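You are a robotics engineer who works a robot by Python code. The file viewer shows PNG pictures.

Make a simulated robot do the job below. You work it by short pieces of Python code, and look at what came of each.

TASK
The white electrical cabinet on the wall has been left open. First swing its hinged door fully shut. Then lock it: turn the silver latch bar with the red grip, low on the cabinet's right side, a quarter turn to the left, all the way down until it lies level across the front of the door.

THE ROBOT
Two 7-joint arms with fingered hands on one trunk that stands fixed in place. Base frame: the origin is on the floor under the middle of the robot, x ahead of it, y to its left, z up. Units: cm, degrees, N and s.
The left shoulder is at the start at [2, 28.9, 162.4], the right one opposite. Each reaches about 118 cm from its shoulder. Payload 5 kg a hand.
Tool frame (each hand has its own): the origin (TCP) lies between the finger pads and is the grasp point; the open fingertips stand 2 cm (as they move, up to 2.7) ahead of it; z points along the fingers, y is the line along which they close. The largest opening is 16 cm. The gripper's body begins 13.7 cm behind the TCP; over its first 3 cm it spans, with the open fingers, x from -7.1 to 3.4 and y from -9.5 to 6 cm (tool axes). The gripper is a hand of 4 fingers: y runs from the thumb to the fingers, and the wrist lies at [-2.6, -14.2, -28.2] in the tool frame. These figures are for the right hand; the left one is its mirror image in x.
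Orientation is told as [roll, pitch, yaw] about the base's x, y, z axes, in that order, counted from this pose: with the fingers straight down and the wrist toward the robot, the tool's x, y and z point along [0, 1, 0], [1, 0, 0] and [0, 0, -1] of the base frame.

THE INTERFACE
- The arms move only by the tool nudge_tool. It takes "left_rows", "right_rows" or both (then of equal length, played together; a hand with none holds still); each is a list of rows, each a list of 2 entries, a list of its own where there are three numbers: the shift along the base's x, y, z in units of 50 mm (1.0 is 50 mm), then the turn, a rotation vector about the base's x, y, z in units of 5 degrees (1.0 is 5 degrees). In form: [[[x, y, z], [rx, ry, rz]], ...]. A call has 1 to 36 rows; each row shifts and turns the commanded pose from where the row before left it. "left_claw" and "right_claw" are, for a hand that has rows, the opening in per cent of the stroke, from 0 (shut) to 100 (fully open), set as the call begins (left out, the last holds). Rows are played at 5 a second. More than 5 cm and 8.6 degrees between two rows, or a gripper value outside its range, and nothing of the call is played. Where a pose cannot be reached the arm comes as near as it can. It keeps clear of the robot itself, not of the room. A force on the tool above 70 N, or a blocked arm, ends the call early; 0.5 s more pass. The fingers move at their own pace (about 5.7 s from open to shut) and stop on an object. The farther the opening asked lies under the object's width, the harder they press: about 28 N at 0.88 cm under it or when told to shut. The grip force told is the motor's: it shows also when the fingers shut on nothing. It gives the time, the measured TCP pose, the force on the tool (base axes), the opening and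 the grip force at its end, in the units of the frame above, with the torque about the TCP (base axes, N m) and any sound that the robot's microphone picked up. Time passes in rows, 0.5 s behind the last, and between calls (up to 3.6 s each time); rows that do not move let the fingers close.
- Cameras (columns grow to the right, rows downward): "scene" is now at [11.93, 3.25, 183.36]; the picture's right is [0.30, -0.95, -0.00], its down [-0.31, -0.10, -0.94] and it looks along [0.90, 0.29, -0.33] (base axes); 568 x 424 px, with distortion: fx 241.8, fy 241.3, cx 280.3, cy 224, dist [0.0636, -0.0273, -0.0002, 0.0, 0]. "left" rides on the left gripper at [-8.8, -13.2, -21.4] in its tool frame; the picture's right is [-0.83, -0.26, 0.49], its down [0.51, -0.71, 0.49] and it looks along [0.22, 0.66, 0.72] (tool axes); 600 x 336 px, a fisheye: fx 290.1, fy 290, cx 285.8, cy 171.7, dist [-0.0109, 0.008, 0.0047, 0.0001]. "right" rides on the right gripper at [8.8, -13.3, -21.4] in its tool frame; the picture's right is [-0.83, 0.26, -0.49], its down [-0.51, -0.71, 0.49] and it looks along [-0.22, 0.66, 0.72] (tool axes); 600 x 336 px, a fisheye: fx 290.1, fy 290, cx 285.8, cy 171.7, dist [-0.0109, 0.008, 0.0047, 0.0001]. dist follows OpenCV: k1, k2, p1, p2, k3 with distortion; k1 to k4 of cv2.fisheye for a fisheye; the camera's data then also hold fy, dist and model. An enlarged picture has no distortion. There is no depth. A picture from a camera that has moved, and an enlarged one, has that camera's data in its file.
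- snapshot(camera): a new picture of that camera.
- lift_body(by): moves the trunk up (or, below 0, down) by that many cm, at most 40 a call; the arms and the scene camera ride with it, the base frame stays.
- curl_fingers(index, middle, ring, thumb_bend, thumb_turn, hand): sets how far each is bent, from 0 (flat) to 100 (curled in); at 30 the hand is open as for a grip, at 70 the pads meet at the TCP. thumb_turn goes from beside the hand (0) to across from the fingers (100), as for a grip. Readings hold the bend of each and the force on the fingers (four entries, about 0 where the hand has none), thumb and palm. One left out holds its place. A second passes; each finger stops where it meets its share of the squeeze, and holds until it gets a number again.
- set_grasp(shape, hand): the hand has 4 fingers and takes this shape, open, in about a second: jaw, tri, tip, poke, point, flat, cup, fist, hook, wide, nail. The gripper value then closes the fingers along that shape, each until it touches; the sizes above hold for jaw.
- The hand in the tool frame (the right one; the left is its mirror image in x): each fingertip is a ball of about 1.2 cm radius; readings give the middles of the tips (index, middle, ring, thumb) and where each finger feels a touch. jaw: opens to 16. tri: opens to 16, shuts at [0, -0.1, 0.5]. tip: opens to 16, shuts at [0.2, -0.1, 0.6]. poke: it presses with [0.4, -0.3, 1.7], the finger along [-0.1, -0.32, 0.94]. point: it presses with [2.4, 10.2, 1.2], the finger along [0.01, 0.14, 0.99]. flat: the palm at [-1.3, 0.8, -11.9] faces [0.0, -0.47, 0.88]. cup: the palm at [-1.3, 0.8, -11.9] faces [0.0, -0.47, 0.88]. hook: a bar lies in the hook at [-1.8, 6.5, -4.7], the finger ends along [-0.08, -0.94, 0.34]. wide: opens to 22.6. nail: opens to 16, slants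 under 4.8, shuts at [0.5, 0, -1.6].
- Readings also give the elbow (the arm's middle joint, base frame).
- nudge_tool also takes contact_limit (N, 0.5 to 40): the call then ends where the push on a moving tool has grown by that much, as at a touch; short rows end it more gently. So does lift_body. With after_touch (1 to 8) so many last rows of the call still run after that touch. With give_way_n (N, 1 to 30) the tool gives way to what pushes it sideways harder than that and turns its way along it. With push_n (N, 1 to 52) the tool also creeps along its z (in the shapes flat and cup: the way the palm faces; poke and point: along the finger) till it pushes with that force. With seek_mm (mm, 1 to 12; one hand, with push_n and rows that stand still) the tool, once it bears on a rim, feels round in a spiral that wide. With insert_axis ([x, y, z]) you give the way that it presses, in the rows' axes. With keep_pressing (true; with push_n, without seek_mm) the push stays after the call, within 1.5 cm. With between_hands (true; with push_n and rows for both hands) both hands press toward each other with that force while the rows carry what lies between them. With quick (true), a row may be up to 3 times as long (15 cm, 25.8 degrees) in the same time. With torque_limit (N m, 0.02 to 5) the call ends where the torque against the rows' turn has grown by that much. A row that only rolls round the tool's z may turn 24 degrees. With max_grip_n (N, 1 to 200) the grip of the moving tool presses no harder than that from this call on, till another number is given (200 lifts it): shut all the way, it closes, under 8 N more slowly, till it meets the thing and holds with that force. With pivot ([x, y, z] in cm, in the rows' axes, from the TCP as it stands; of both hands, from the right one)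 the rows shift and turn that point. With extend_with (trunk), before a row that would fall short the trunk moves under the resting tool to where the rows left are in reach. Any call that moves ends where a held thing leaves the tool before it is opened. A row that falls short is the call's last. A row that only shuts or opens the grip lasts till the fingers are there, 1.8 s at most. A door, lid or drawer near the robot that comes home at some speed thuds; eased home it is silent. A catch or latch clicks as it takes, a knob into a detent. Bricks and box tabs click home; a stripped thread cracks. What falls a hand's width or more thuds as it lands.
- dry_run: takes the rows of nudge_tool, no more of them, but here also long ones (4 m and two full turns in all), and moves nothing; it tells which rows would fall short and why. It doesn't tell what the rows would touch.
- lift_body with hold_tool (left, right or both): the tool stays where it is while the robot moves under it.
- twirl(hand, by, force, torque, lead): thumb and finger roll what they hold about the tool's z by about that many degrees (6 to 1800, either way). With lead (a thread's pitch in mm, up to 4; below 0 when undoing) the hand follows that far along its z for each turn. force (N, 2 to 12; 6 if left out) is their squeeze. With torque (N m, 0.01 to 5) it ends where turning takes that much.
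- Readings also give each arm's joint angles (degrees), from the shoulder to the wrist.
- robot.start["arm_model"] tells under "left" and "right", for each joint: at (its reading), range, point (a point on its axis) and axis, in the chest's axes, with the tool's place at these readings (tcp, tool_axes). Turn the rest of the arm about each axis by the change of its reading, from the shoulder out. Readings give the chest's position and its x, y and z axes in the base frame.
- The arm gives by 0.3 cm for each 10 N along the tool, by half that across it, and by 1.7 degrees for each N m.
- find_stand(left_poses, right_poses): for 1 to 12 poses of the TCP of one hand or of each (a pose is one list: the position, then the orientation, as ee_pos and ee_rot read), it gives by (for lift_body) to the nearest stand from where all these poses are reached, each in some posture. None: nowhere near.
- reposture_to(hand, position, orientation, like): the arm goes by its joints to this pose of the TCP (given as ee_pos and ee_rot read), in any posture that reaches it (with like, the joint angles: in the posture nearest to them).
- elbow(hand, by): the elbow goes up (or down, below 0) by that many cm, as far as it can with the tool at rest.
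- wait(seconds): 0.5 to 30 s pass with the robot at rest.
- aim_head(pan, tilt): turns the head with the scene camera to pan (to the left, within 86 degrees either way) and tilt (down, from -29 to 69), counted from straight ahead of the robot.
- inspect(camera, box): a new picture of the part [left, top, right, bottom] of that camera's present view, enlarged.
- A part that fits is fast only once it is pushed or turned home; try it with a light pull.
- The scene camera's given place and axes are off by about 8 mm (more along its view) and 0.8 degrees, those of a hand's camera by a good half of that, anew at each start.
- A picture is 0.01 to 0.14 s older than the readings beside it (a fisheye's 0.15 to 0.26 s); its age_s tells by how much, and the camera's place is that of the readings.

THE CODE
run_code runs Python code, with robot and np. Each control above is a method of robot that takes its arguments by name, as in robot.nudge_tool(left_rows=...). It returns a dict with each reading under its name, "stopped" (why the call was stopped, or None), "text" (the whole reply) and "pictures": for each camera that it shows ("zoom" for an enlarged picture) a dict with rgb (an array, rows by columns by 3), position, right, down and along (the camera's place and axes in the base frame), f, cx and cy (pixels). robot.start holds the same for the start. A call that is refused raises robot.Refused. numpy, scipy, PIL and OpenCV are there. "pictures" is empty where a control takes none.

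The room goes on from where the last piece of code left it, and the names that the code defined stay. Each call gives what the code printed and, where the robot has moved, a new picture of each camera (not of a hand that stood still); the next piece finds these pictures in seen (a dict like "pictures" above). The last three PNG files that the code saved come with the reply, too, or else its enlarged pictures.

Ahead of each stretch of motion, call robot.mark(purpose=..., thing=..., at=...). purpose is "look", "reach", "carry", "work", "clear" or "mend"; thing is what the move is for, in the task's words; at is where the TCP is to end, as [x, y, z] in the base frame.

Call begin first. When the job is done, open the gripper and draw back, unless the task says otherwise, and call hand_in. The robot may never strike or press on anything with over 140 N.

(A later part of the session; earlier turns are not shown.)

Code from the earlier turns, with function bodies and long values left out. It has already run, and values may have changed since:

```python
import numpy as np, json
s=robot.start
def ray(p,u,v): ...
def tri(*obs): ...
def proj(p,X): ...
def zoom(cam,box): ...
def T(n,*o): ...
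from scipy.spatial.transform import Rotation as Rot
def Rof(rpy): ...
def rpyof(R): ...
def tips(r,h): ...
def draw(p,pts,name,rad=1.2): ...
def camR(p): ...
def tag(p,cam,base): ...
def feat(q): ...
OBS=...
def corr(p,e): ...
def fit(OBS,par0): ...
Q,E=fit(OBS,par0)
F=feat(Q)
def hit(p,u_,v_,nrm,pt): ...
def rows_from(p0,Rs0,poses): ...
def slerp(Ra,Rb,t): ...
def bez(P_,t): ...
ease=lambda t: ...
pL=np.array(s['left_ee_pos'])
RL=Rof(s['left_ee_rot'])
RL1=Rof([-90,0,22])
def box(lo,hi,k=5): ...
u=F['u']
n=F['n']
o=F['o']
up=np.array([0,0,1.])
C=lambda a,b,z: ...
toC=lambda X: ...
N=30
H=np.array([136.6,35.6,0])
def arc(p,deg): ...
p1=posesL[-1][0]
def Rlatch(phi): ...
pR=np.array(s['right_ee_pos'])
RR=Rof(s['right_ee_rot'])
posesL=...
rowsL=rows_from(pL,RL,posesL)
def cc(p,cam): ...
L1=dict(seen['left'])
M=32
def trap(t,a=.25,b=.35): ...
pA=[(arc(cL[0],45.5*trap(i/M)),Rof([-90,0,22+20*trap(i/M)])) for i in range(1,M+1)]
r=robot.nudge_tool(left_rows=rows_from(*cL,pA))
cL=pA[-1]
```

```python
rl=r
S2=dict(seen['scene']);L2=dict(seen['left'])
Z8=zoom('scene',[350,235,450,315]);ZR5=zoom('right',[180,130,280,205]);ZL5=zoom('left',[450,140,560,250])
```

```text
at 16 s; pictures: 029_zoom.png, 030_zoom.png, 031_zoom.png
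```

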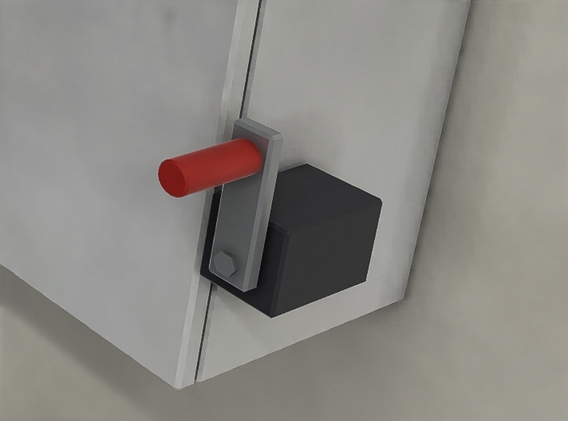

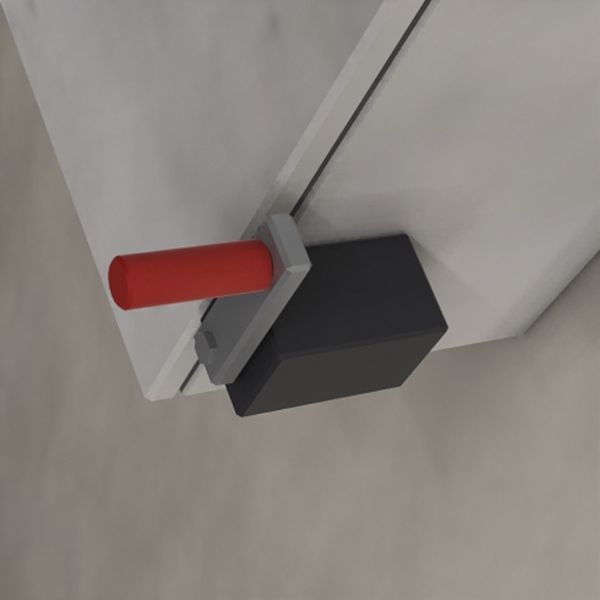

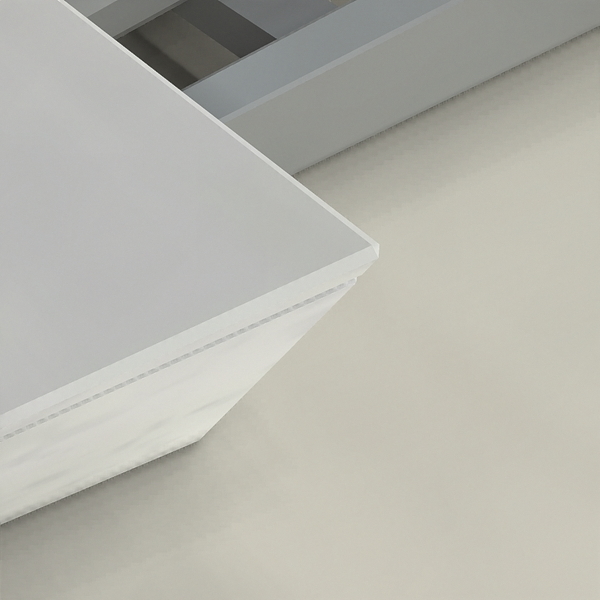

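```python
R2=robot.snapshot(camera='right')['pictures']['right']
tag(Z8,'scene',S2);tag(ZR5,'right',R2);tag(ZL5,'left',L2);tag(L1,'left',L1)
OBS2=OBS+[('frt',ZL5,357,279,4),('brt',ZL5,198,441,4),('frt',L1,483,277,1.5)]
Q,E=fit(OBS2,Q);F=feat(Q);u=F['u'];n=F['n'];o=F['o']
for nm,a,b in [('door out',(178,389),(148,401)),('door in',(193,383),(177,395)),('cab',(198,381),(184,394)),('bar top front',(271,138),(291,271)),('bar top back',(283,135),(311,265)),('tip',(172,178),(120,283))]:
    X,e=tri((corr(Z8,E['scene']),*a),(corr(ZR5,E['right']),*b));print(nm,toC(X),e)
for phi0 in (0,20,45,70):
    g=C(Q['ag'],7,Q['zg']);pv=C(Q['ag'],7,Q['zp'])
    ps=[(bez([cL[0],C(6,19,188),g+n*14+up*6,g+n*7],t),slerp(cL[1],Rlatch(phi0),t)) for t in np.linspace(0,1,21)[1:]]+[(g,Rlatch(phi0))]
    ps+=[(pv+Rot.from_rotvec(n*np.radians(a)).apply(g-pv),Rlatch(phi0+a)) for a in np.linspace(0,95,12)[1:]]
    print(phi0,robot.dry_run(left_rows=rows_from(*cL,ps))['text'])
```

```text
{'x0': (91.87, 0.43), 'y0': (-11.07, 0.18), 'yaw': (44.98, 0.29), 'W': (65.52, 0.66), 'D': (21.75, 0.27), 'z0': (130.33, 0.49), 'z1': (215.91, 0.22), 'ab': (-5.5, 0.09), 'bb0': (-6.87, 0.17), 'bb1': (1.98, 0.18), 'zb0': (139.3, 0.41), 'zb1': (145.05, 0.37), 'ag': (-3.16, 0.13), 'bg1': (9.75, 0.23), 'bg0': (3.52, 0.21), 'zg': (149.47, 0.31), 'zp': (142.24, 0.37), 'Wi': (64.43, 0.94), 'Di': (20.3, 0.77), 'dx': (70.97, 0.34), 'dy': (35.1, 0.27), 'dz': (130.64, 0.46), 'ex': (70.75, 0.35), 'ey': (36.51, 0.29), 't': (1.46, 0.3)}
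{'scene': array([ 0.84, -0.81, -0.55,  0.98,  0.53, -0.8 ]), 'right': array([ 0.  ,  0.23,  0.16,  0.11,  0.29, -0.17]), 'left': array([ 0.16, -0.03, -0.57, -0.02, -0.07, -0.3 ])}
rms 0.4660256408634384 1.2302009929234554
door out [ -0.35   2.62 131.01] [0.12, 0.12]
door in [ -0.18   0.95 130.78] [0.09, 0.09]
cab [ -0.25   0.61 130.88] [0.11, 0.11]
bar top front [ -4.59   3.84 151.32] [0.07, 0.07]
bar top back [ -4.49   2.81 151.27] [0.15, 0.15]
tip [ -3.33  10.17 149.7 ] [0.13, 0.13]
0 every row is in reach
left fingertips at the last pose, as now bent (base frame): [[90.7, -3.3, 143.0], [90.2, -3.6, 139.9], [89.9, -3.1, 136.9], [89.1, -4.2, 141.8]]
20 every row is in reach
left fingertips at the last pose, as now bent (base frame): [[90.9, -3.1, 142.6], [89.7, -4.1, 139.9], [88.7, -4.3, 137.0], [89.2, -4.1, 142.1]]
45 every row is in reach
left fingertips at the last pose, as now bent (base frame): [[91.1, -2.9, 142.0], [89.1, -4.6, 140.3], [87.3, -5.7, 138.0], [89.3, -4.0, 142.4]]
70 every row is in reach
left fingertips at the last pose, as now bent (base frame): [[91.0, -3.0, 141.4], [88.7, -5.0, 140.9], [86.4, -6.6, 139.7], [89.5, -3.8, 142.6]]
at 16 s; pictures: scene
```

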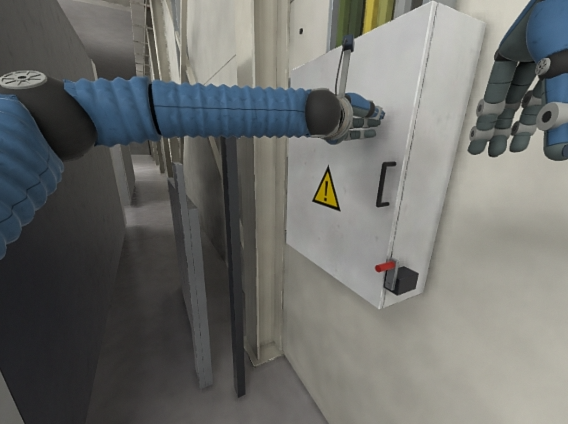

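```python
phi0=45;Rg=Rlatch(phi0)
g=C(Q['ag'],7.3,Q['zg'])-0.3*Rg[:,0]
pre=g+n*6.5
N=22
ps=[(bez([cL[0],C(6,18,189),g+n*11+up*5,pre],trap(i/N,.3,.4)),slerp(cL[1],Rg,ease(i/N))) for i in range(1,N+1)]
cl=[]
for p,R in ps:
    pts=toC(np.r_[box([-3.9,-6,-3],[6.5,7,2.7]),box([-3.9,-10,-20.6],[7.1,9,-4])]@R.T+p)
    d1=np.linalg.norm(np.maximum(0,np.maximum(np.array([3,0,165])-pts,pts-np.array([8,8.5,181]))),axis=1).min()
    d2=np.linalg.norm(np.maximum(0,np.maximum(np.array([-4.5,0,148])-pts,pts-np.array([-2,10.2,151]))),axis=1).min()
    cl.append((round(d1,1),round(d2,1)))
print(np.array(cl).T)
rows=rows_from(*cL,ps);print(np.linalg.norm(np.array(rows),axis=2).max(0))
assert np.min(np.array(cl)[:,0])>1.5
robot.mark(purpose='reach',thing='red grip of the latch bar',at=[float(v) for v in g.round(1)])
r=robot.nudge_tool(left_rows=rows,left_claw=38);cL=ps[-1]
print(r['text'],toC(r['left_ee_pos']),toC(cL[0]))
```

```text
[[ 4.4  4.2  3.8  2.9  1.6  0.8  2.2  3.2  4.   4.6  5.   5.1  5.1  5.
   5.5  6.5  7.4  8.1  8.6  8.9  9.   9.1]
 [33.8 33.5 33.  32.  30.6 28.5 25.7 22.4 18.6 14.6 10.7  7.   4.1  3.4
   3.   2.5  2.1  1.7  1.4  1.1  1.   0.9]]
[0.83393828 0.6132151 ]
Traceback (most recent call last):
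  File "code14", line 15, in <module>
    assert np.min(np.array(cl)[:,0])>1.5
           ^^^^^^^^^^^^^^^^^^^^^^^^^^^^^
AssertionError
at 16 s; pictures: none, as the robot has not moved
```

```python
ps=[(bez([cL[0],C(6,21,194),g+n*10+up*5,pre],trap(i/N,.3,.4)),slerp(cL[1],Rg,ease(i/N))) for i in range(1,N+1)]
cl=[]
for p,R in ps:
    pts=toC(np.r_[box([-3.9,-6,-3],[6.5,7,2.7]),box([-3.9,-10,-20.6],[7.1,9,-4])]@R.T+p)
    d1=np.linalg.norm(np.maximum(0,np.maximum(np.array([3,0,165])-pts,pts-np.array([8,8.5,181]))),axis=1).min()
    d2=np.linalg.norm(np.maximum(0,np.maximum(np.array([-4.5,0,148])-pts,pts-np.array([-2,10.2,151]))),axis=1).min()
    cl.append((round(d1,1),round(d2,1)))
print(np.array(cl).T)
rows=rows_from(*cL,ps);print(np.linalg.norm(np.array(rows),axis=2).max(0))
assert np.min(np.array(cl)[:,0])>1.5
robot.mark(purpose='reach',thing='red grip of the latch bar',at=[float(v) for v in g.round(1)])
r=robot.nudge_tool(left_rows=rows,left_claw=38);cL=ps[-1]
print(r['text'],toC(r['left_ee_pos']),toC(cL[0]))
```

```text
[[ 4.5  4.5  4.4  4.   3.1  2.4  3.3  4.3  5.1  5.4  5.6  5.5  5.3  5.
   5.2  6.2  7.3  8.   8.6  8.9  9.   9.1]
 [33.9 33.8 33.7 33.2 32.2 30.6 28.1 24.8 20.9 16.7 12.5  8.4  4.9  3.4
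   2.9  2.4  2.   1.6  1.3  1.1  0.9  0.9]]
[0.88343445 0.6132151 ]
t: 20.8
left_ee_pos: [79.41, -3.95, 150.0]
left_ee_rot: [-90.0, -44.9, 44.8]
left_wrist_force: [0.6, 0.1, 0.6]
left_wrist_torque: [0.01, -0.01, 0.01]
left_gripper_width: 5.96
left_grasp_force: 0.0
left_shape: jaw
left_bend: [55.0, 55.0, 55.0, 55.0, 100.0]
left_finger forces: [0.0, 0.1, 0.0, 0.0, 0.1, 0.1]
left_fingertips: [[-1.12, 4.2, 0.61], [1.98, 4.15, 0.79], [4.94, 4.31, 0.0], [-0.07, -4.38, 0.53]]
left_joint angles: [96.1, 19.9, 49.3, 103.0, -38.3, 88.5, 6.5]
left_elbow: [44.92, 41.72, 164.76]
right_ee_pos: [57.35, -18.28, 184.3]
right_ee_rot: [0.0, 0.1, 0.0]
right_wrist_force: [0.2, 0.3, -0.1]
right_wrist_torque: [0.03, -0.02, 0.01]
right_gripper_width: 15.96
right_grasp_force: 0.1
right_shape: jaw
right_bend: [30.0, 30.0, 30.0, 30.0, 97.0]
right_finger forces: [0.1, 0.1, 0.0, 0.0, 0.1, 0.0]
right_fingertips: [[1.1, 9.08, 0.48], [-1.85, 9.21, 0.61], [-4.76, 9.3, -0.06], [-0.06, -9.28, 0.3]]
right_joint angles: [170.9, 26.4, 46.1, 91.9, -50.4, -72.4, 43.8]
right_elbow: [10.96, -46.56, 202.44]
left joints allow a turn about the tool's z of: [240.0, -290.0]
trunk travel left (down, up): [-62.5, 6.5]
chest position: [1.25, -0.07, 162.17]
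chest axes: [[1.0, 0.0, -0.007], [0.0, 1.0, 0.0007], [0.007, -0.0007, 1.0]]
head pan, tilt: [17.7, 18.8] [ -3.78  13.84 150.  ] [ -3.37  13.8  149.68]
at 21 s; pictures: scene, left
```

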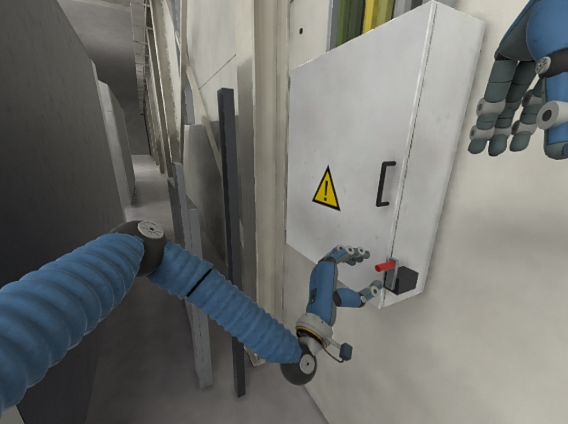

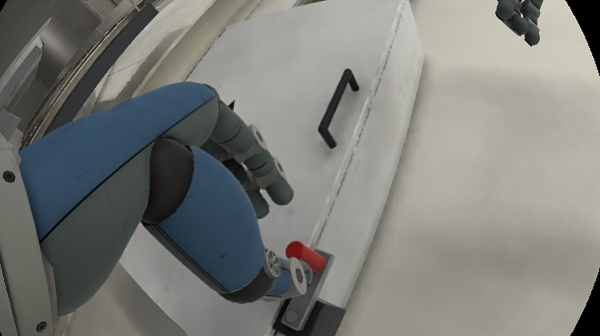

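```python
rl=r
L3=robot.snapshot(camera='left')['pictures']['left'];S3=robot.snapshot(camera='scene')['pictures']['scene'];R3=robot.snapshot(camera='right')['pictures']['right']
ZL6=tag(zoom('left',[260,230,365,335]),'left',L3);Z9=tag(zoom('scene',[330,235,430,315]),'scene',S3);ZR6=tag(zoom('right',[140,110,260,230]),'right',R3)
T3=tips(rl,'left');print(L3['position'],seen['left']['position'],np.array(rl['left_ee_pos'])+Rof(rl['left_ee_rot'])@[-8.8,-13.2,-21.4])
pts=np.r_[T3,[F['gt'],F['gb'],F['bolt'],F['btf']]]
for z,nm in((ZL6,'a'),(Z9,'b'),(ZR6,'c')):
    zc=corr(z,E[z['cam']]);draw(zc,pts,nm+'.png');print(proj(zc,pts).round(0).tolist())
```

```text
[ 53.33   0.25 146.87] [ 53.33   0.25 146.87] [ 53.28866147   0.26946834 146.91588584]
[[142.0, -168.0], [32.0, -97.0], [-95.0, -55.0], [208.0, 222.0], [191.0, 84.0], [304.0, 157.0], [182.0, 444.0], [342.0, 380.0]]
[[217.0, 107.0], [187.0, 127.0], [145.0, 145.0], [276.0, 262.0], [274.0, 175.0], [349.0, 152.0], [326.0, 261.0], [389.0, 231.0]]
[[267.0, 211.0], [247.0, 199.0], [210.0, 185.0], [264.0, 375.0], [323.0, 276.0], [434.0, 262.0], [386.0, 326.0], [446.0, 333.0]]
at 21 s; pictures: a.png, b.png, c.png
```

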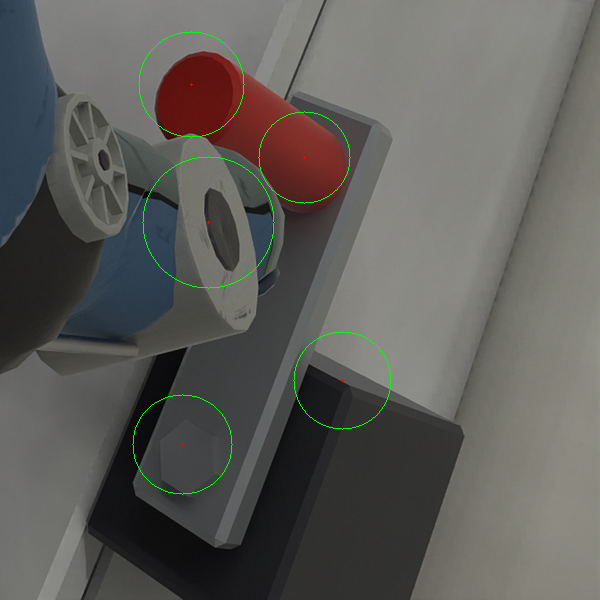

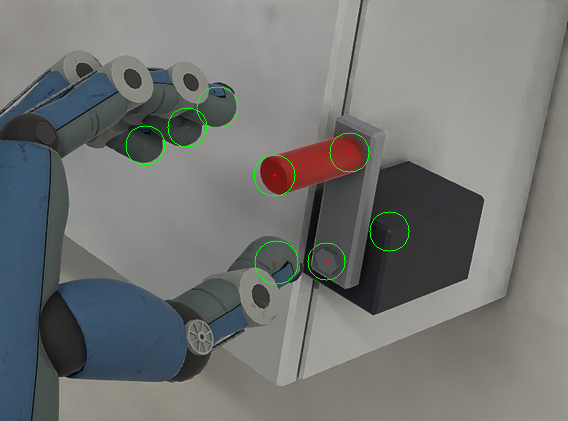

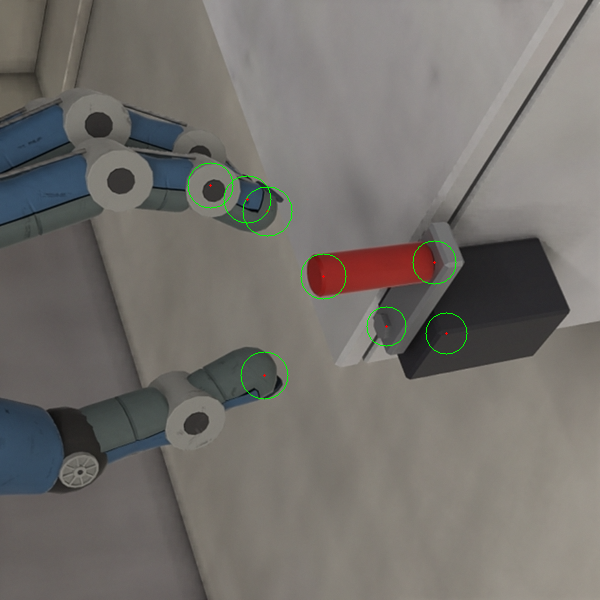

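```python
OBS3=OBS2+[('gt',ZL6,195,97,4),('gb',ZL6,309,170,6),('bolt',ZL6,186,455,4),('btf',ZL6,351,390,6),('btb',ZL6,467,428,5),
 ('gt',Z9,274,175,2),('bolt',Z9,324,261,2),('gt',ZR6,317,276,2),('bolt',ZR6,381,327,2),
 (T3[0],Z9,215,107,3),(T3[1],Z9,185,127,3),(T3[2],Z9,145,143,3),(T3[3],Z9,273,259,4),(T3[0],ZR6,262,211,4),(T3[3],ZR6,258,372,4)]
Q,E=fit(OBS3,Q);F=feat(Q);u=F['u'];n=F['n'];o=F['o']
Rg=Rlatch(phi0);gc=C(Q['ag'],7.3,Q['zg']);g=gc-0.3*Rg[:,0]
p0=np.array(rl['left_ee_pos']);Rm=Rof(rl['left_ee_rot'])
print(toC(p0),toC(g))
K=8
ps=[(p0+(g-p0)*ease(i/K),slerp(Rm,Rg,i/K)) for i in range(1,K+1)]
robot.mark(purpose='reach',thing='red grip of the latch bar',at=[float(v) for v in g.round(1)])
r=robot.nudge_tool(left_rows=rows_from(p0,Rm,ps),left_claw=26)
print(r['stopped'],toC(r['left_ee_pos']),r['left_wrist_force'],r['left_finger forces'])
if r['stopped'] is None and np.linalg.norm(r['left_wrist_force'])<3:
    r=robot.nudge_tool(left_rows=[[[0,0,0],[0,0,0]]],left_claw=0,max_grip_n=12)
print(r['text'],toC(r['left_ee_pos']),toC(tips(r,'left')))
Z10=zoom('scene',[330,235,430,315]);ZL7=zoom('left',[240,170,380,335])
```

```text
{'x0': (92.09, 0.23), 'y0': (-11.26, 0.13), 'yaw': (44.88, 0.27), 'W': (65.75, 0.58), 'D': (21.86, 0.23), 'z0': (130.07, 0.22), 'z1': (215.96, 0.19), 'ab': (-5.56, 0.09), 'bb0': (-6.82, 0.17), 'bb1': (2.06, 0.18), 'zb0': (139.14, 0.16), 'zb1': (144.94, 0.11), 'ag': (-3.18, 0.11), 'bg1': (9.87, 0.19), 'bg0': (3.65, 0.19), 'zg': (149.29, 0.09), 'zp': (142.07, 0.11), 'Wi': (64.69, 0.88), 'Di': (20.48, 0.76), 'dx': (71.22, 0.24), 'dy': (35.14, 0.22), 'dz': (130.35, 0.32), 'ex': (71.0, 0.26), 'ey': (36.56, 0.22), 't': (1.46, 0.3)}
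{'scene': array([ 0.68, -0.84, -0.57,  0.92,  0.7 , -0.78]), 'right': array([-0.07,  0.2 ,  0.11,  0.04,  0.47, -0.12]), 'left': array([ 0.05,  0.04, -0.53,  0.15,  0.02, -0.21])}
rms 0.5512505480393158 2.6802220024002565
[ -3.83  14.13 150.  ] [ -3.39   7.3  149.51]
None [ -3.34   7.36 149.44] [-0.1, 0.3, -0.8] [0.1, 0.0, 0.1, 0.0, 0.0, 0.0]
t: 25.0
left_ee_pos: [84.53, -8.25, 149.34]
left_ee_rot: [-90.2, -45.0, 45.2]
left_wrist_force: [-0.4, 0.4, 0.2]
left_mean force: [-0.16, 0.19, 0.03]
left_wrist_torque: [-0.04, -0.01, 0.0]
left_gripper_width: 0.68
left_grasp_force: 8.8
left_shape: jaw
left_bend: [67.0, 70.0, 71.0, 66.0, 100.0]
left_finger forces: [7.4, 2.4, 0.1, 0.0, 7.9, 0.1]
left_fingertips: [[-1.01, 1.61, 0.74], [1.92, 1.21, 0.6], [4.89, 0.88, 0.06], [-0.08, -2.31, 0.52]]
left_touch: [[-0.58, 0.74, 0.72], [0.99, 0.51, 0.54], -, [-0.04, -1.16, 0.58]]
left_joint angles: [93.8, 13.5, 51.3, 91.3, -35.7, 83.9, 8.8]
left_elbow: [46.38, 36.64, 162.88]
right_ee_pos: [57.31, -18.29, 184.28]
right_ee_rot: [0.0, 0.1, 0.0]
right_wrist_force: [0.4, -0.6, -0.1]
right_mean force: [-0.03, 0.08, 0.03]
right_wrist_torque: [-0.03, 0.01, 0.02]
right_gripper_width: 15.96
right_grasp_force: 0.1
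right_shape: jaw
right_bend: [30.0, 30.0, 30.0, 30.0, 97.0]
right_finger forces: [0.0, 0.1, 0.0, 0.1, 0.0, 0.1]
right_fingertips: [[1.1, 9.08, 0.48], [-1.85, 9.21, 0.61], [-4.76, 9.3, -0.06], [-0.06, -9.28, 0.3]]
right_joint angles: [170.9, 26.4, 46.1, 91.9, -50.4, -72.5, 43.8]
right_elbow: [10.96, -46.48, 202.49]
left joints allow a turn about the tool's z of: [240.0, -290.0]
trunk travel left (down, up): [-62.5, 6.5]
chest position: [1.21, -0.23, 162.17]
chest axes: [[1.0, 0.0, -0.0071], [0.0, 1.0, 0.001], [0.0071, -0.001, 1.0]]
head pan, tilt: [17.7, 18.8] [ -3.24   7.47 149.34] [[ -2.81   6.74 151.19]
 [ -1.02   6.88 148.84]
 [  0.84   7.42 146.5 ]
 [ -4.92   6.94 147.76]]
at 25 s; pictures: scene, left, 048_zoom.png, 049_zoom.png
```

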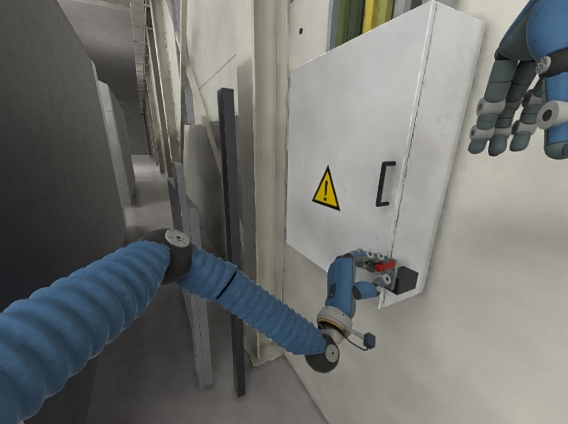

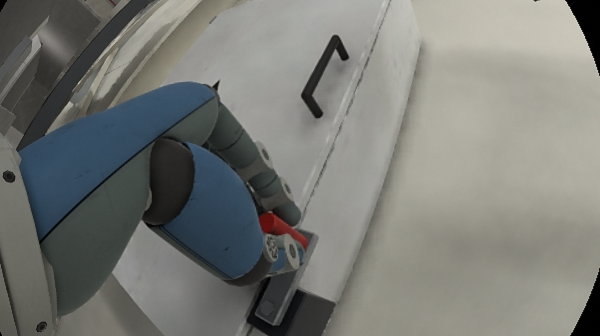

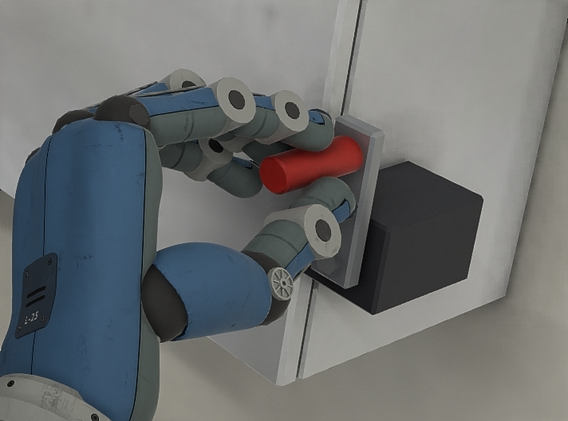

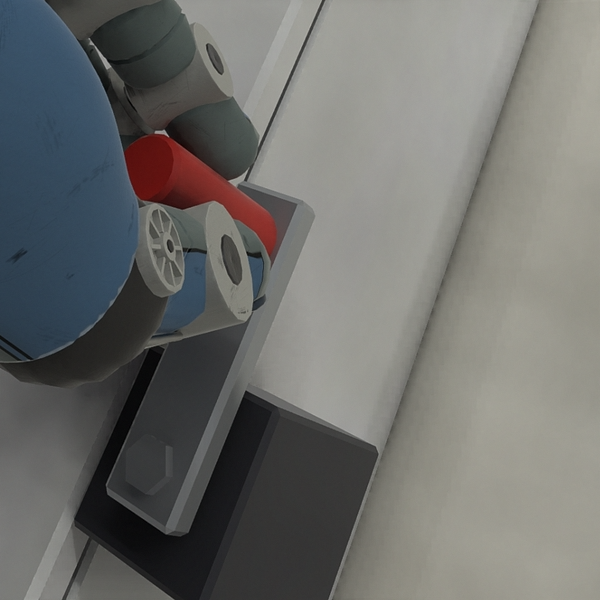

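```python
p0=np.array(r['left_ee_pos']);pv=C(Q['ag'],toC(p0)[1],Q['zp'])
K=20
ang=np.diff([90*trap(i/K,.15,.25) for i in range(K+1)])
rows=[[[0,0,0],[float(v) for v in n*a/5]] for a in ang]
pe=pv+Rot.from_rotvec(n*np.pi/2).apply(p0-pv)
robot.mark(purpose='work',thing='silver latch bar with the red grip',at=[float(v) for v in pe.round(1)])
r=robot.nudge_tool(left_rows=rows,pivot=[float(v) for v in pv-p0],contact_limit=15)
print(r['text'],toC(r['left_ee_pos']),toC(pe),toC(tips(r,'left')))
Z11=zoom('scene',[330,235,430,315]);ZL8=zoom('left',[230,170,380,335]);ZR7=zoom('right',[140,110,260,230])
```

```text
t: 30.6
left_ee_pos: [89.85, -3.11, 142.34]
left_ee_rot: [-89.5, 44.8, 45.1]
left_wrist_force: [1.9, 1.2, 3.1]
left_wrist_torque: [0.01, 0.05, 0.09]
left_gripper_width: 0.62
left_grasp_force: 12.4
left_shape: jaw
left_bend: [68.0, 70.0, 71.0, 65.0, 100.0]
left_finger forces: [10.5, 0.8, 0.0, 0.0, 11.3, 0.0]
left_fingertips: [[-1.17, 1.53, 0.73], [1.95, 1.06, 0.73], [4.89, 0.74, -0.01], [0.01, -2.19, 0.41]]
left_touch: [[-0.66, 0.74, 0.69], [1.04, 0.4, 0.78], -, [-0.11, -1.09, 0.43]]
left_joint angles: [87.3, 26.0, 79.2, 95.8, 19.1, 52.2, 33.5]
left_elbow: [43.34, 45.28, 159.39]
right_ee_pos: [57.32, -18.24, 184.26]
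right_ee_rot: [0.0, 0.1, 0.0]
right_wrist_force: [1.0, -0.1, -0.1]
right_wrist_torque: [-0.03, -0.02, 0.02]
right_gripper_width: 15.96
right_grasp_force: 0.1
right_shape: jaw
right_bend: [30.0, 30.0, 30.0, 30.0, 97.0]
right_finger forces: [0.1, 0.0, 0.0, 0.0, 0.0, 0.1]
right_fingertips: [[1.1, 9.08, 0.48], [-1.85, 9.21, 0.61], [-4.76, 9.3, -0.06], [-0.06, -9.28, 0.3]]
right_joint angles: [170.8, 26.4, 46.2, 92.0, -50.5, -72.4, 43.9]
right_elbow: [10.74, -46.8, 202.72]
left joints allow a turn about the tool's z of: [340.0, -200.0]
trunk travel left (down, up): [-62.5, 6.5]
chest position: [1.21, -0.0, 162.22]
chest axes: [[1.0, 0.0, -0.0071], [0.0, 1.0, 0.0004], [0.0071, -0.0004, 1.0]]
head pan, tilt: [17.7, 18.8] [  4.16   7.36 142.34] [  4.09   7.47 142.12] [[  6.07   6.63 142.09]
 [  3.54   6.64 140.2 ]
 [  1.24   7.4  138.35]
 [  2.6    6.94 143.87]]
at 31 s; pictures: scene, left, 052_zoom.png, 053_zoom.png, 054_zoom.png
```

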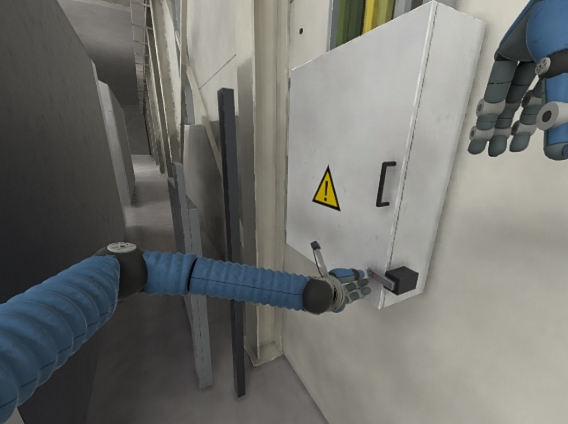

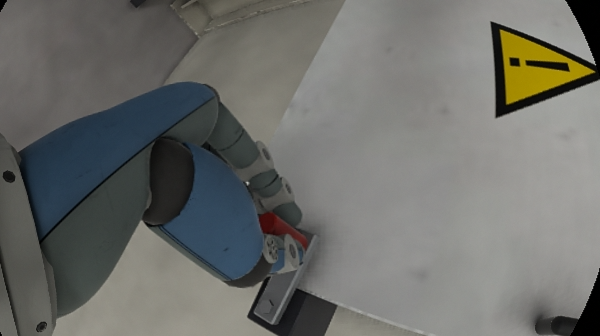

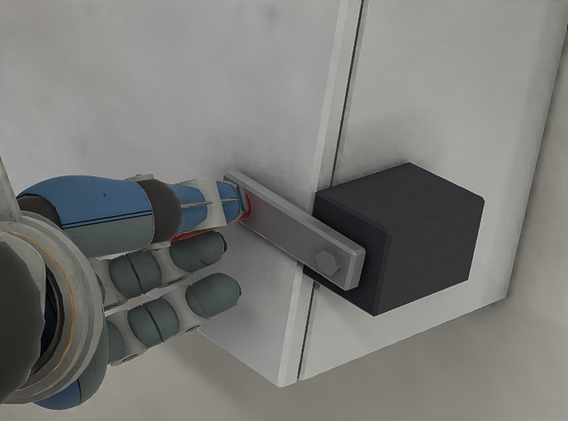

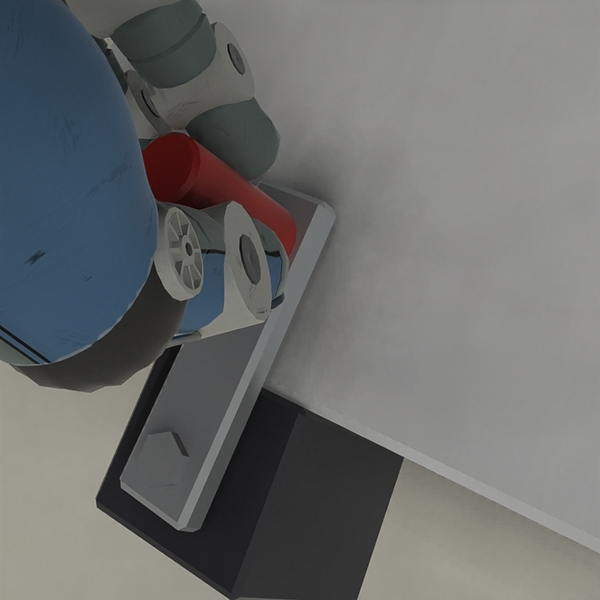

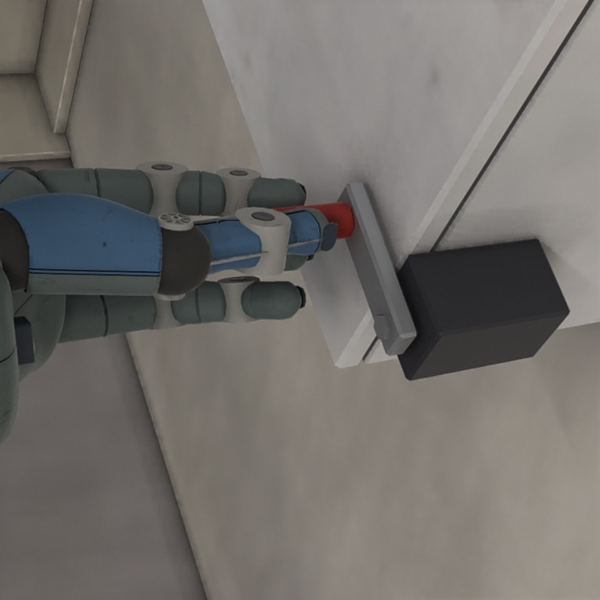

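```python
rl=r
S4=robot.snapshot(camera='scene')['pictures']['scene'];L4=robot.snapshot(camera='left')['pictures']['left']
def onplane(z,px,b):
    oo,d=ray(corr(z,E[z['cam']]),*px);X=oo+d*((C(0,b,0)-oo)@n)/(d@n);return np.array([(X-o)@u,X[2]])
def angle(z,a,b_,b=3.65):
    A,B=onplane(z,a,b),onplane(z,b_,b);d=B-A;return A.round(2),B.round(2),round(float(np.degrees(np.arctan2(d[0],d[1]))),1)
tag(Z11,'scene',S4);tag(ZL8,'left',L4)
print('bar scene',angle(Z11,(354,256),(224,175)))
print('bar left',angle(ZL8,(178,524),(319,205)),angle(ZL8,(121,482),(183,345)))
print('block left',angle(ZL8,(97,503),(165,350),2.06),angle(ZL8,(232,596),(304,411),2.06))
print('bar before',angle(ZL6,(214,543),(372,125)))
ZL9=tag(zoom('left',[240,225,345,335]),'left',L4);Z12=tag(zoom('scene',[362,255,422,300]),'scene',S4)
```

```text
bar scene (array([ -4.64, 143.25]), array([  5.53, 143.67]), 87.6)
bar left (array([ -4.57, 143.2 ]), array([  5.49, 143.54]), 88.0) (array([ -4.49, 140.79]), array([ -0.16, 140.87]), 88.9)
block left (array([ -5.74, 139.15]), array([ -0.63, 139.18]), 89.7) (array([ -5.67, 144.8 ]), array([ -0.34, 144.83]), 89.6)
bar before (array([ -4.46, 140.74]), array([ -4.43, 150.86]), 0.1)
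at 31 s; pictures: 058_zoom.png, 059_zoom.png
```

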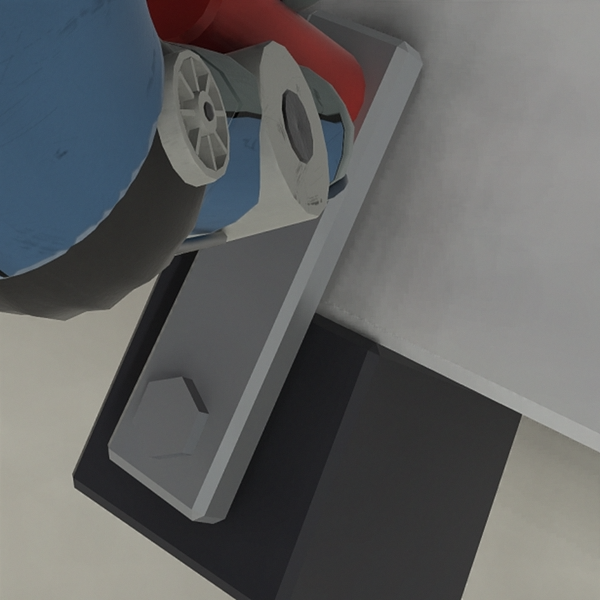

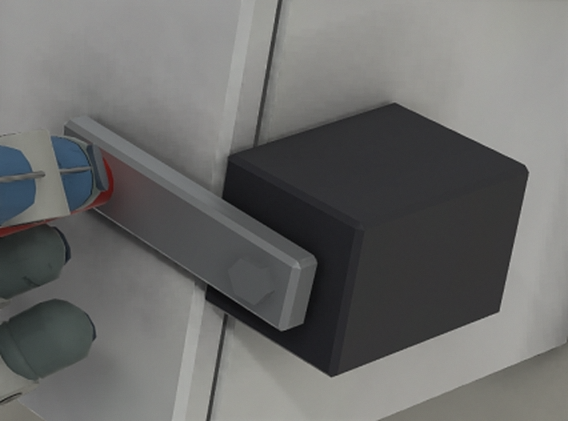

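```python
p0=np.array(rl['left_ee_pos']);pv=C(Q['ag'],toC(p0)[1],Q['zp'])
pe=pv+Rot.from_rotvec(n*np.radians(3.6)).apply(p0-pv)
robot.mark(purpose='work',thing='silver latch bar with the red grip',at=[float(v) for v in pe.round(1)])
r=robot.nudge_tool(left_rows=[[[0,0,0],[float(v) for v in n*0.9/5]]]*4,pivot=[float(v) for v in pv-p0],contact_limit=6)
print(r['text'],toC(r['left_ee_pos']))
S5=robot.snapshot(camera='scene')['pictures']['scene'];L5=robot.snapshot(camera='left')['pictures']['left']
ZL10=tag(zoom('left',[240,225,345,335]),'left',L5);Z13=tag(zoom('scene',[362,255,422,300]),'scene',S5)
```

```text
t: 32.1
left_ee_pos: [89.93, -3.02, 141.96]
left_ee_rot: [-90.0, 48.5, 45.0]
left_wrist_force: [1.8, 2.0, 7.2]
left_wrist_torque: [-0.02, -0.04, 0.04]
left_gripper_width: 0.66
left_grasp_force: 11.2
left_shape: jaw
left_bend: [68.0, 70.0, 71.0, 65.0, 100.0]
left_finger forces: [10.8, 0.6, 0.1, 0.0, 13.1, 0.1]
left_fingertips: [[-1.17, 1.53, 0.73], [1.95, 1.06, 0.73], [4.94, 0.89, 0.07], [0.09, -2.21, 0.42]]
left_touch: [[-0.68, 0.61, 0.71], [0.99, 0.44, 0.74], -, [-0.16, -1.16, 0.41]]
left_joint angles: [87.0, 26.3, 80.0, 95.3, 21.5, 50.6, 34.4]
left_elbow: [43.58, 45.58, 159.33]
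right_ee_pos: [57.29, -18.23, 184.28]
right_ee_rot: [-0.1, 0.1, 0.0]
right_wrist_force: [0.4, -0.8, -0.1]
right_wrist_torque: [-0.02, 0.0, -0.02]
right_gripper_width: 15.96
right_grasp_force: 0.1
right_shape: jaw
right_bend: [30.0, 30.0, 30.0, 30.0, 97.0]
right_finger forces: [0.0, 0.1, 0.0, 0.1, 0.0, 0.0]
right_fingertips: [[1.1, 9.08, 0.48], [-1.85, 9.21, 0.61], [-4.76, 9.3, -0.06], [-0.06, -9.28, 0.3]]
right_joint angles: [170.8, 26.4, 46.2, 92.0, -50.5, -72.4, 43.9]
right_elbow: [10.97, -46.72, 202.49]
left joints allow a turn about the tool's z of: [340.0, -200.0]
trunk travel left (down, up): [-62.5, 6.5]
chest position: [1.04, -0.08, 162.25]
chest axes: [[1.0, 0.0, -0.0068], [0.0, 1.0, 0.0003], [0.0068, -0.0003, 1.0]]
head pan, tilt: [17.7, 18.8] [  4.28   7.37 141.96]
at 32 s; pictures: scene, left, 063_zoom.png, 064_zoom.png
```

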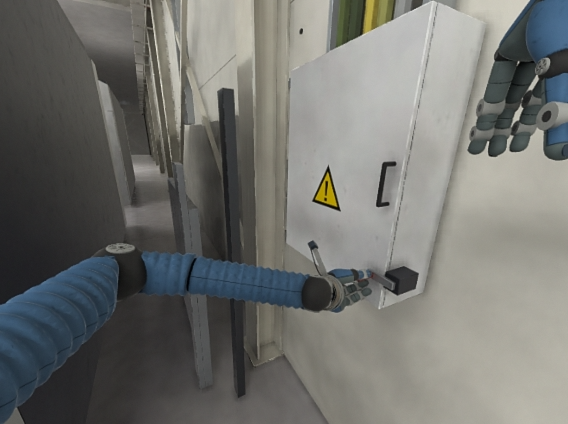

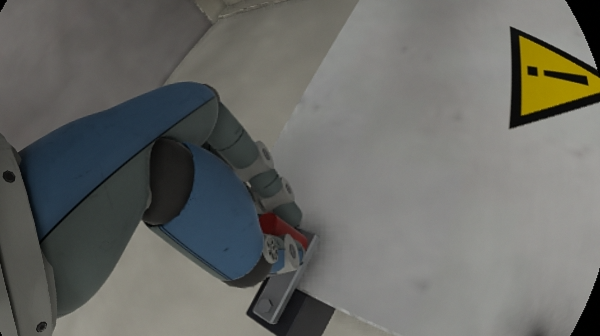

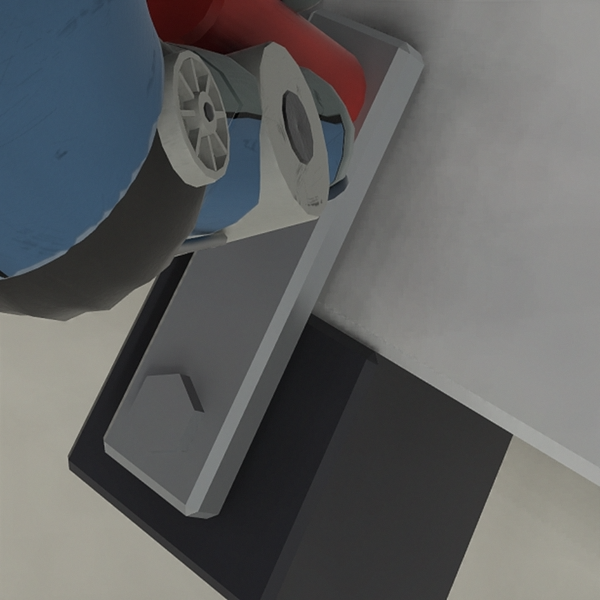

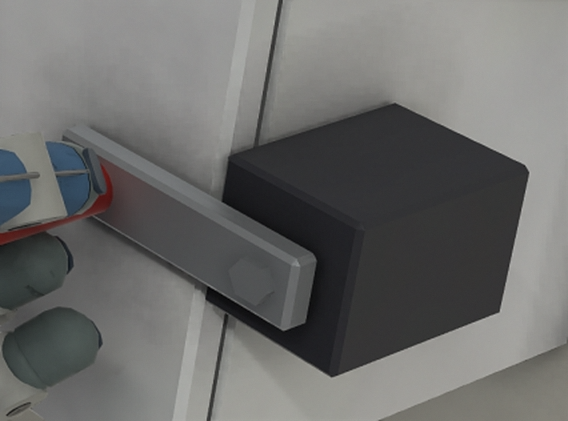

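```python
a1=angle(ZL10,(185,509),(400,47));a2=angle(Z13,(292,265),(63,136));print(a1,a2)
assert abs(a1[2]-90)<2
p0=np.array(r['left_ee_pos']);Rm=Rof(r['left_ee_rot']);pe=p0+n*20
robot.mark(purpose='clear',thing='silver latch bar with the red grip',at=[float(v) for v in pe.round(1)])
K=12
ps=[(p0,Rm)]*5+[(p0+(pe-p0)*ease(i/K),Rm) for i in range(1,K+1)]
r=robot.nudge_tool(left_rows=rows_from(p0,Rm,ps),left_claw=55)
print(r['text'],toC(r['left_ee_pos']))
S6=robot.snapshot(camera='scene')['pictures']['scene'];L6=robot.snapshot(camera='left')['pictures']['left']
Z14=tag(zoom('scene',[345,245,425,312]),'scene',S6);ZR8=zoom('right',[160,120,260,220]);ZL11=tag(zoom('left',[260,210,365,315]),'left',L6)
```

```text
(array([ -4.46, 143.14]), array([  5.71, 143.05]), 90.5) (array([ -4.46, 143.32]), array([  5.58, 143.22]), 90.6)
t: 39.0
left_ee_pos: [75.65, 11.07, 141.7]
left_ee_rot: [-89.7, 48.6, 44.9]
left_wrist_force: [-0.4, -0.3, 0.2]
left_wrist_torque: [0.01, -0.04, -0.02]
left_gripper_width: 8.62
left_grasp_force: 0.1
left_shape: jaw
left_bend: [48.0, 48.0, 48.0, 49.0, 100.0]
left_finger forces: [0.1, 0.0, 0.0, 0.0, 0.1, 0.0]
left_fingertips: [[-1.12, 5.66, 0.62], [1.95, 5.55, 0.59], [4.76, 5.69, 0.03], [-0.01, -5.79, 0.46]]
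left_joint angles: [86.6, 50.2, 77.5, 124.0, 14.5, 55.0, 36.9]
left_elbow: [33.12, 60.98, 159.53]
right_ee_pos: [57.28, -18.05, 184.2]
right_ee_rot: [-0.1, 0.1, 0.0]
right_wrist_force: [-0.2, -0.3, -0.7]
right_wrist_torque: [0.03, 0.02, 0.01]
right_gripper_width: 15.96
right_grasp_force: 0.1
right_shape: jaw
right_bend: [30.0, 30.0, 30.0, 30.0, 97.0]
right_finger forces: [0.0, 0.0, 0.1, 0.0, 0.0, 0.0]
right_fingertips: [[1.1, 9.08, 0.48], [-1.85, 9.21, 0.61], [-4.76, 9.3, -0.06], [-0.06, -9.28, 0.3]]
right_joint angles: [170.7, 26.3, 46.2, 91.8, -50.5, -72.4, 43.8]
right_elbow: [11.14, -46.57, 202.58]
left joints allow a turn about the tool's z of: [350.0, -180.0]
trunk travel left (down, up): [-62.5, 6.5]
chest position: [1.05, 0.1, 162.21]
chest axes: [[1.0, 0.0, -0.0063], [0.0, 1.0, -0.0005], [0.0063, 0.0005, 1.0]]
head pan, tilt: [17.7, 18.8] [  4.1   27.43 141.7 ]
at 39 s; pictures: scene, left, 069_zoom.png, 070_zoom.png, 071_zoom.png
```

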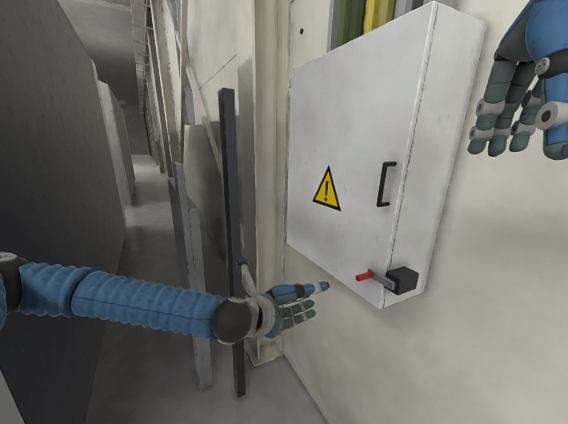

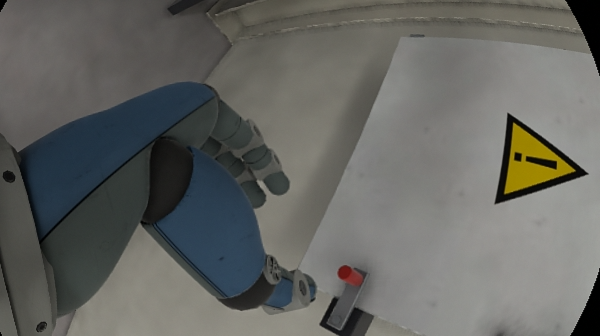

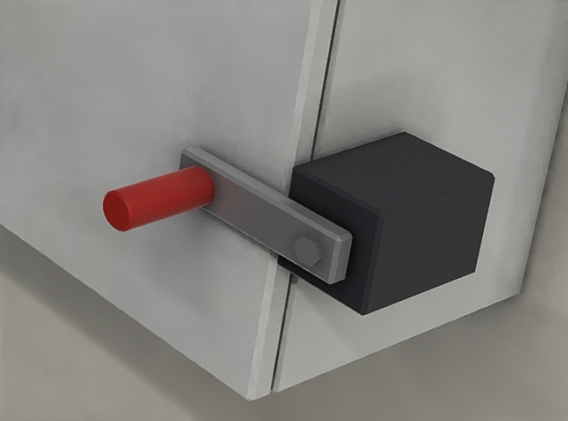

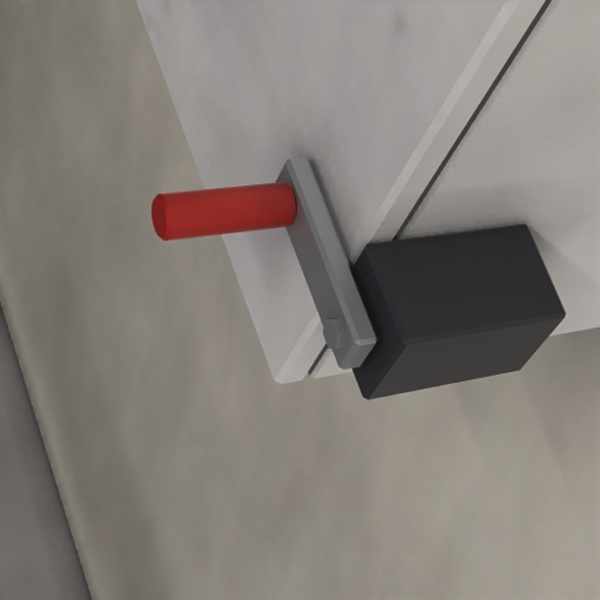

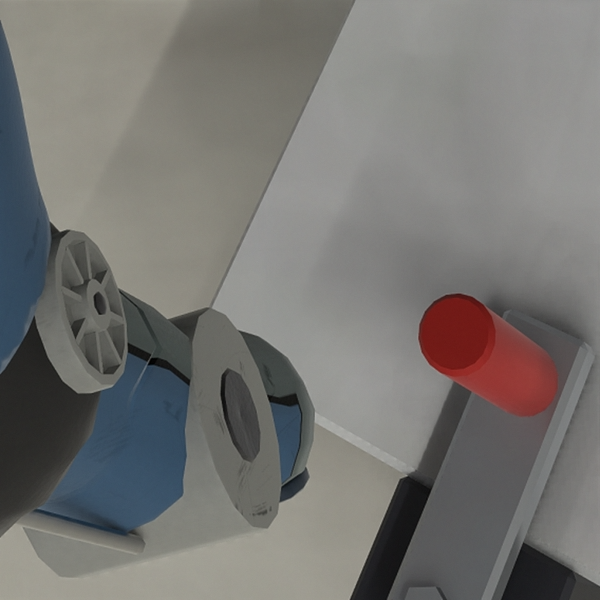

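```python
print(angle(Z14,(335,241),(181,153)),angle(ZL11,(476,598),(580,346)),onplane(Z14,(117,211),9.87),onplane(Z14,(306,250),4.05))
```

```text
(array([ -4.42, 143.24]), array([  5.63, 143.22]), 90.2) (array([ -2.01, 143.1 ]), array([  5.73, 143.22]), 89.1) [  3.96313187 142.0895796 ] [ -3.21501096 142.15726967]
at 39 s; pictures: none, as the robot has not moved
```

Request:
hand_in()

```text
Handed in.
```

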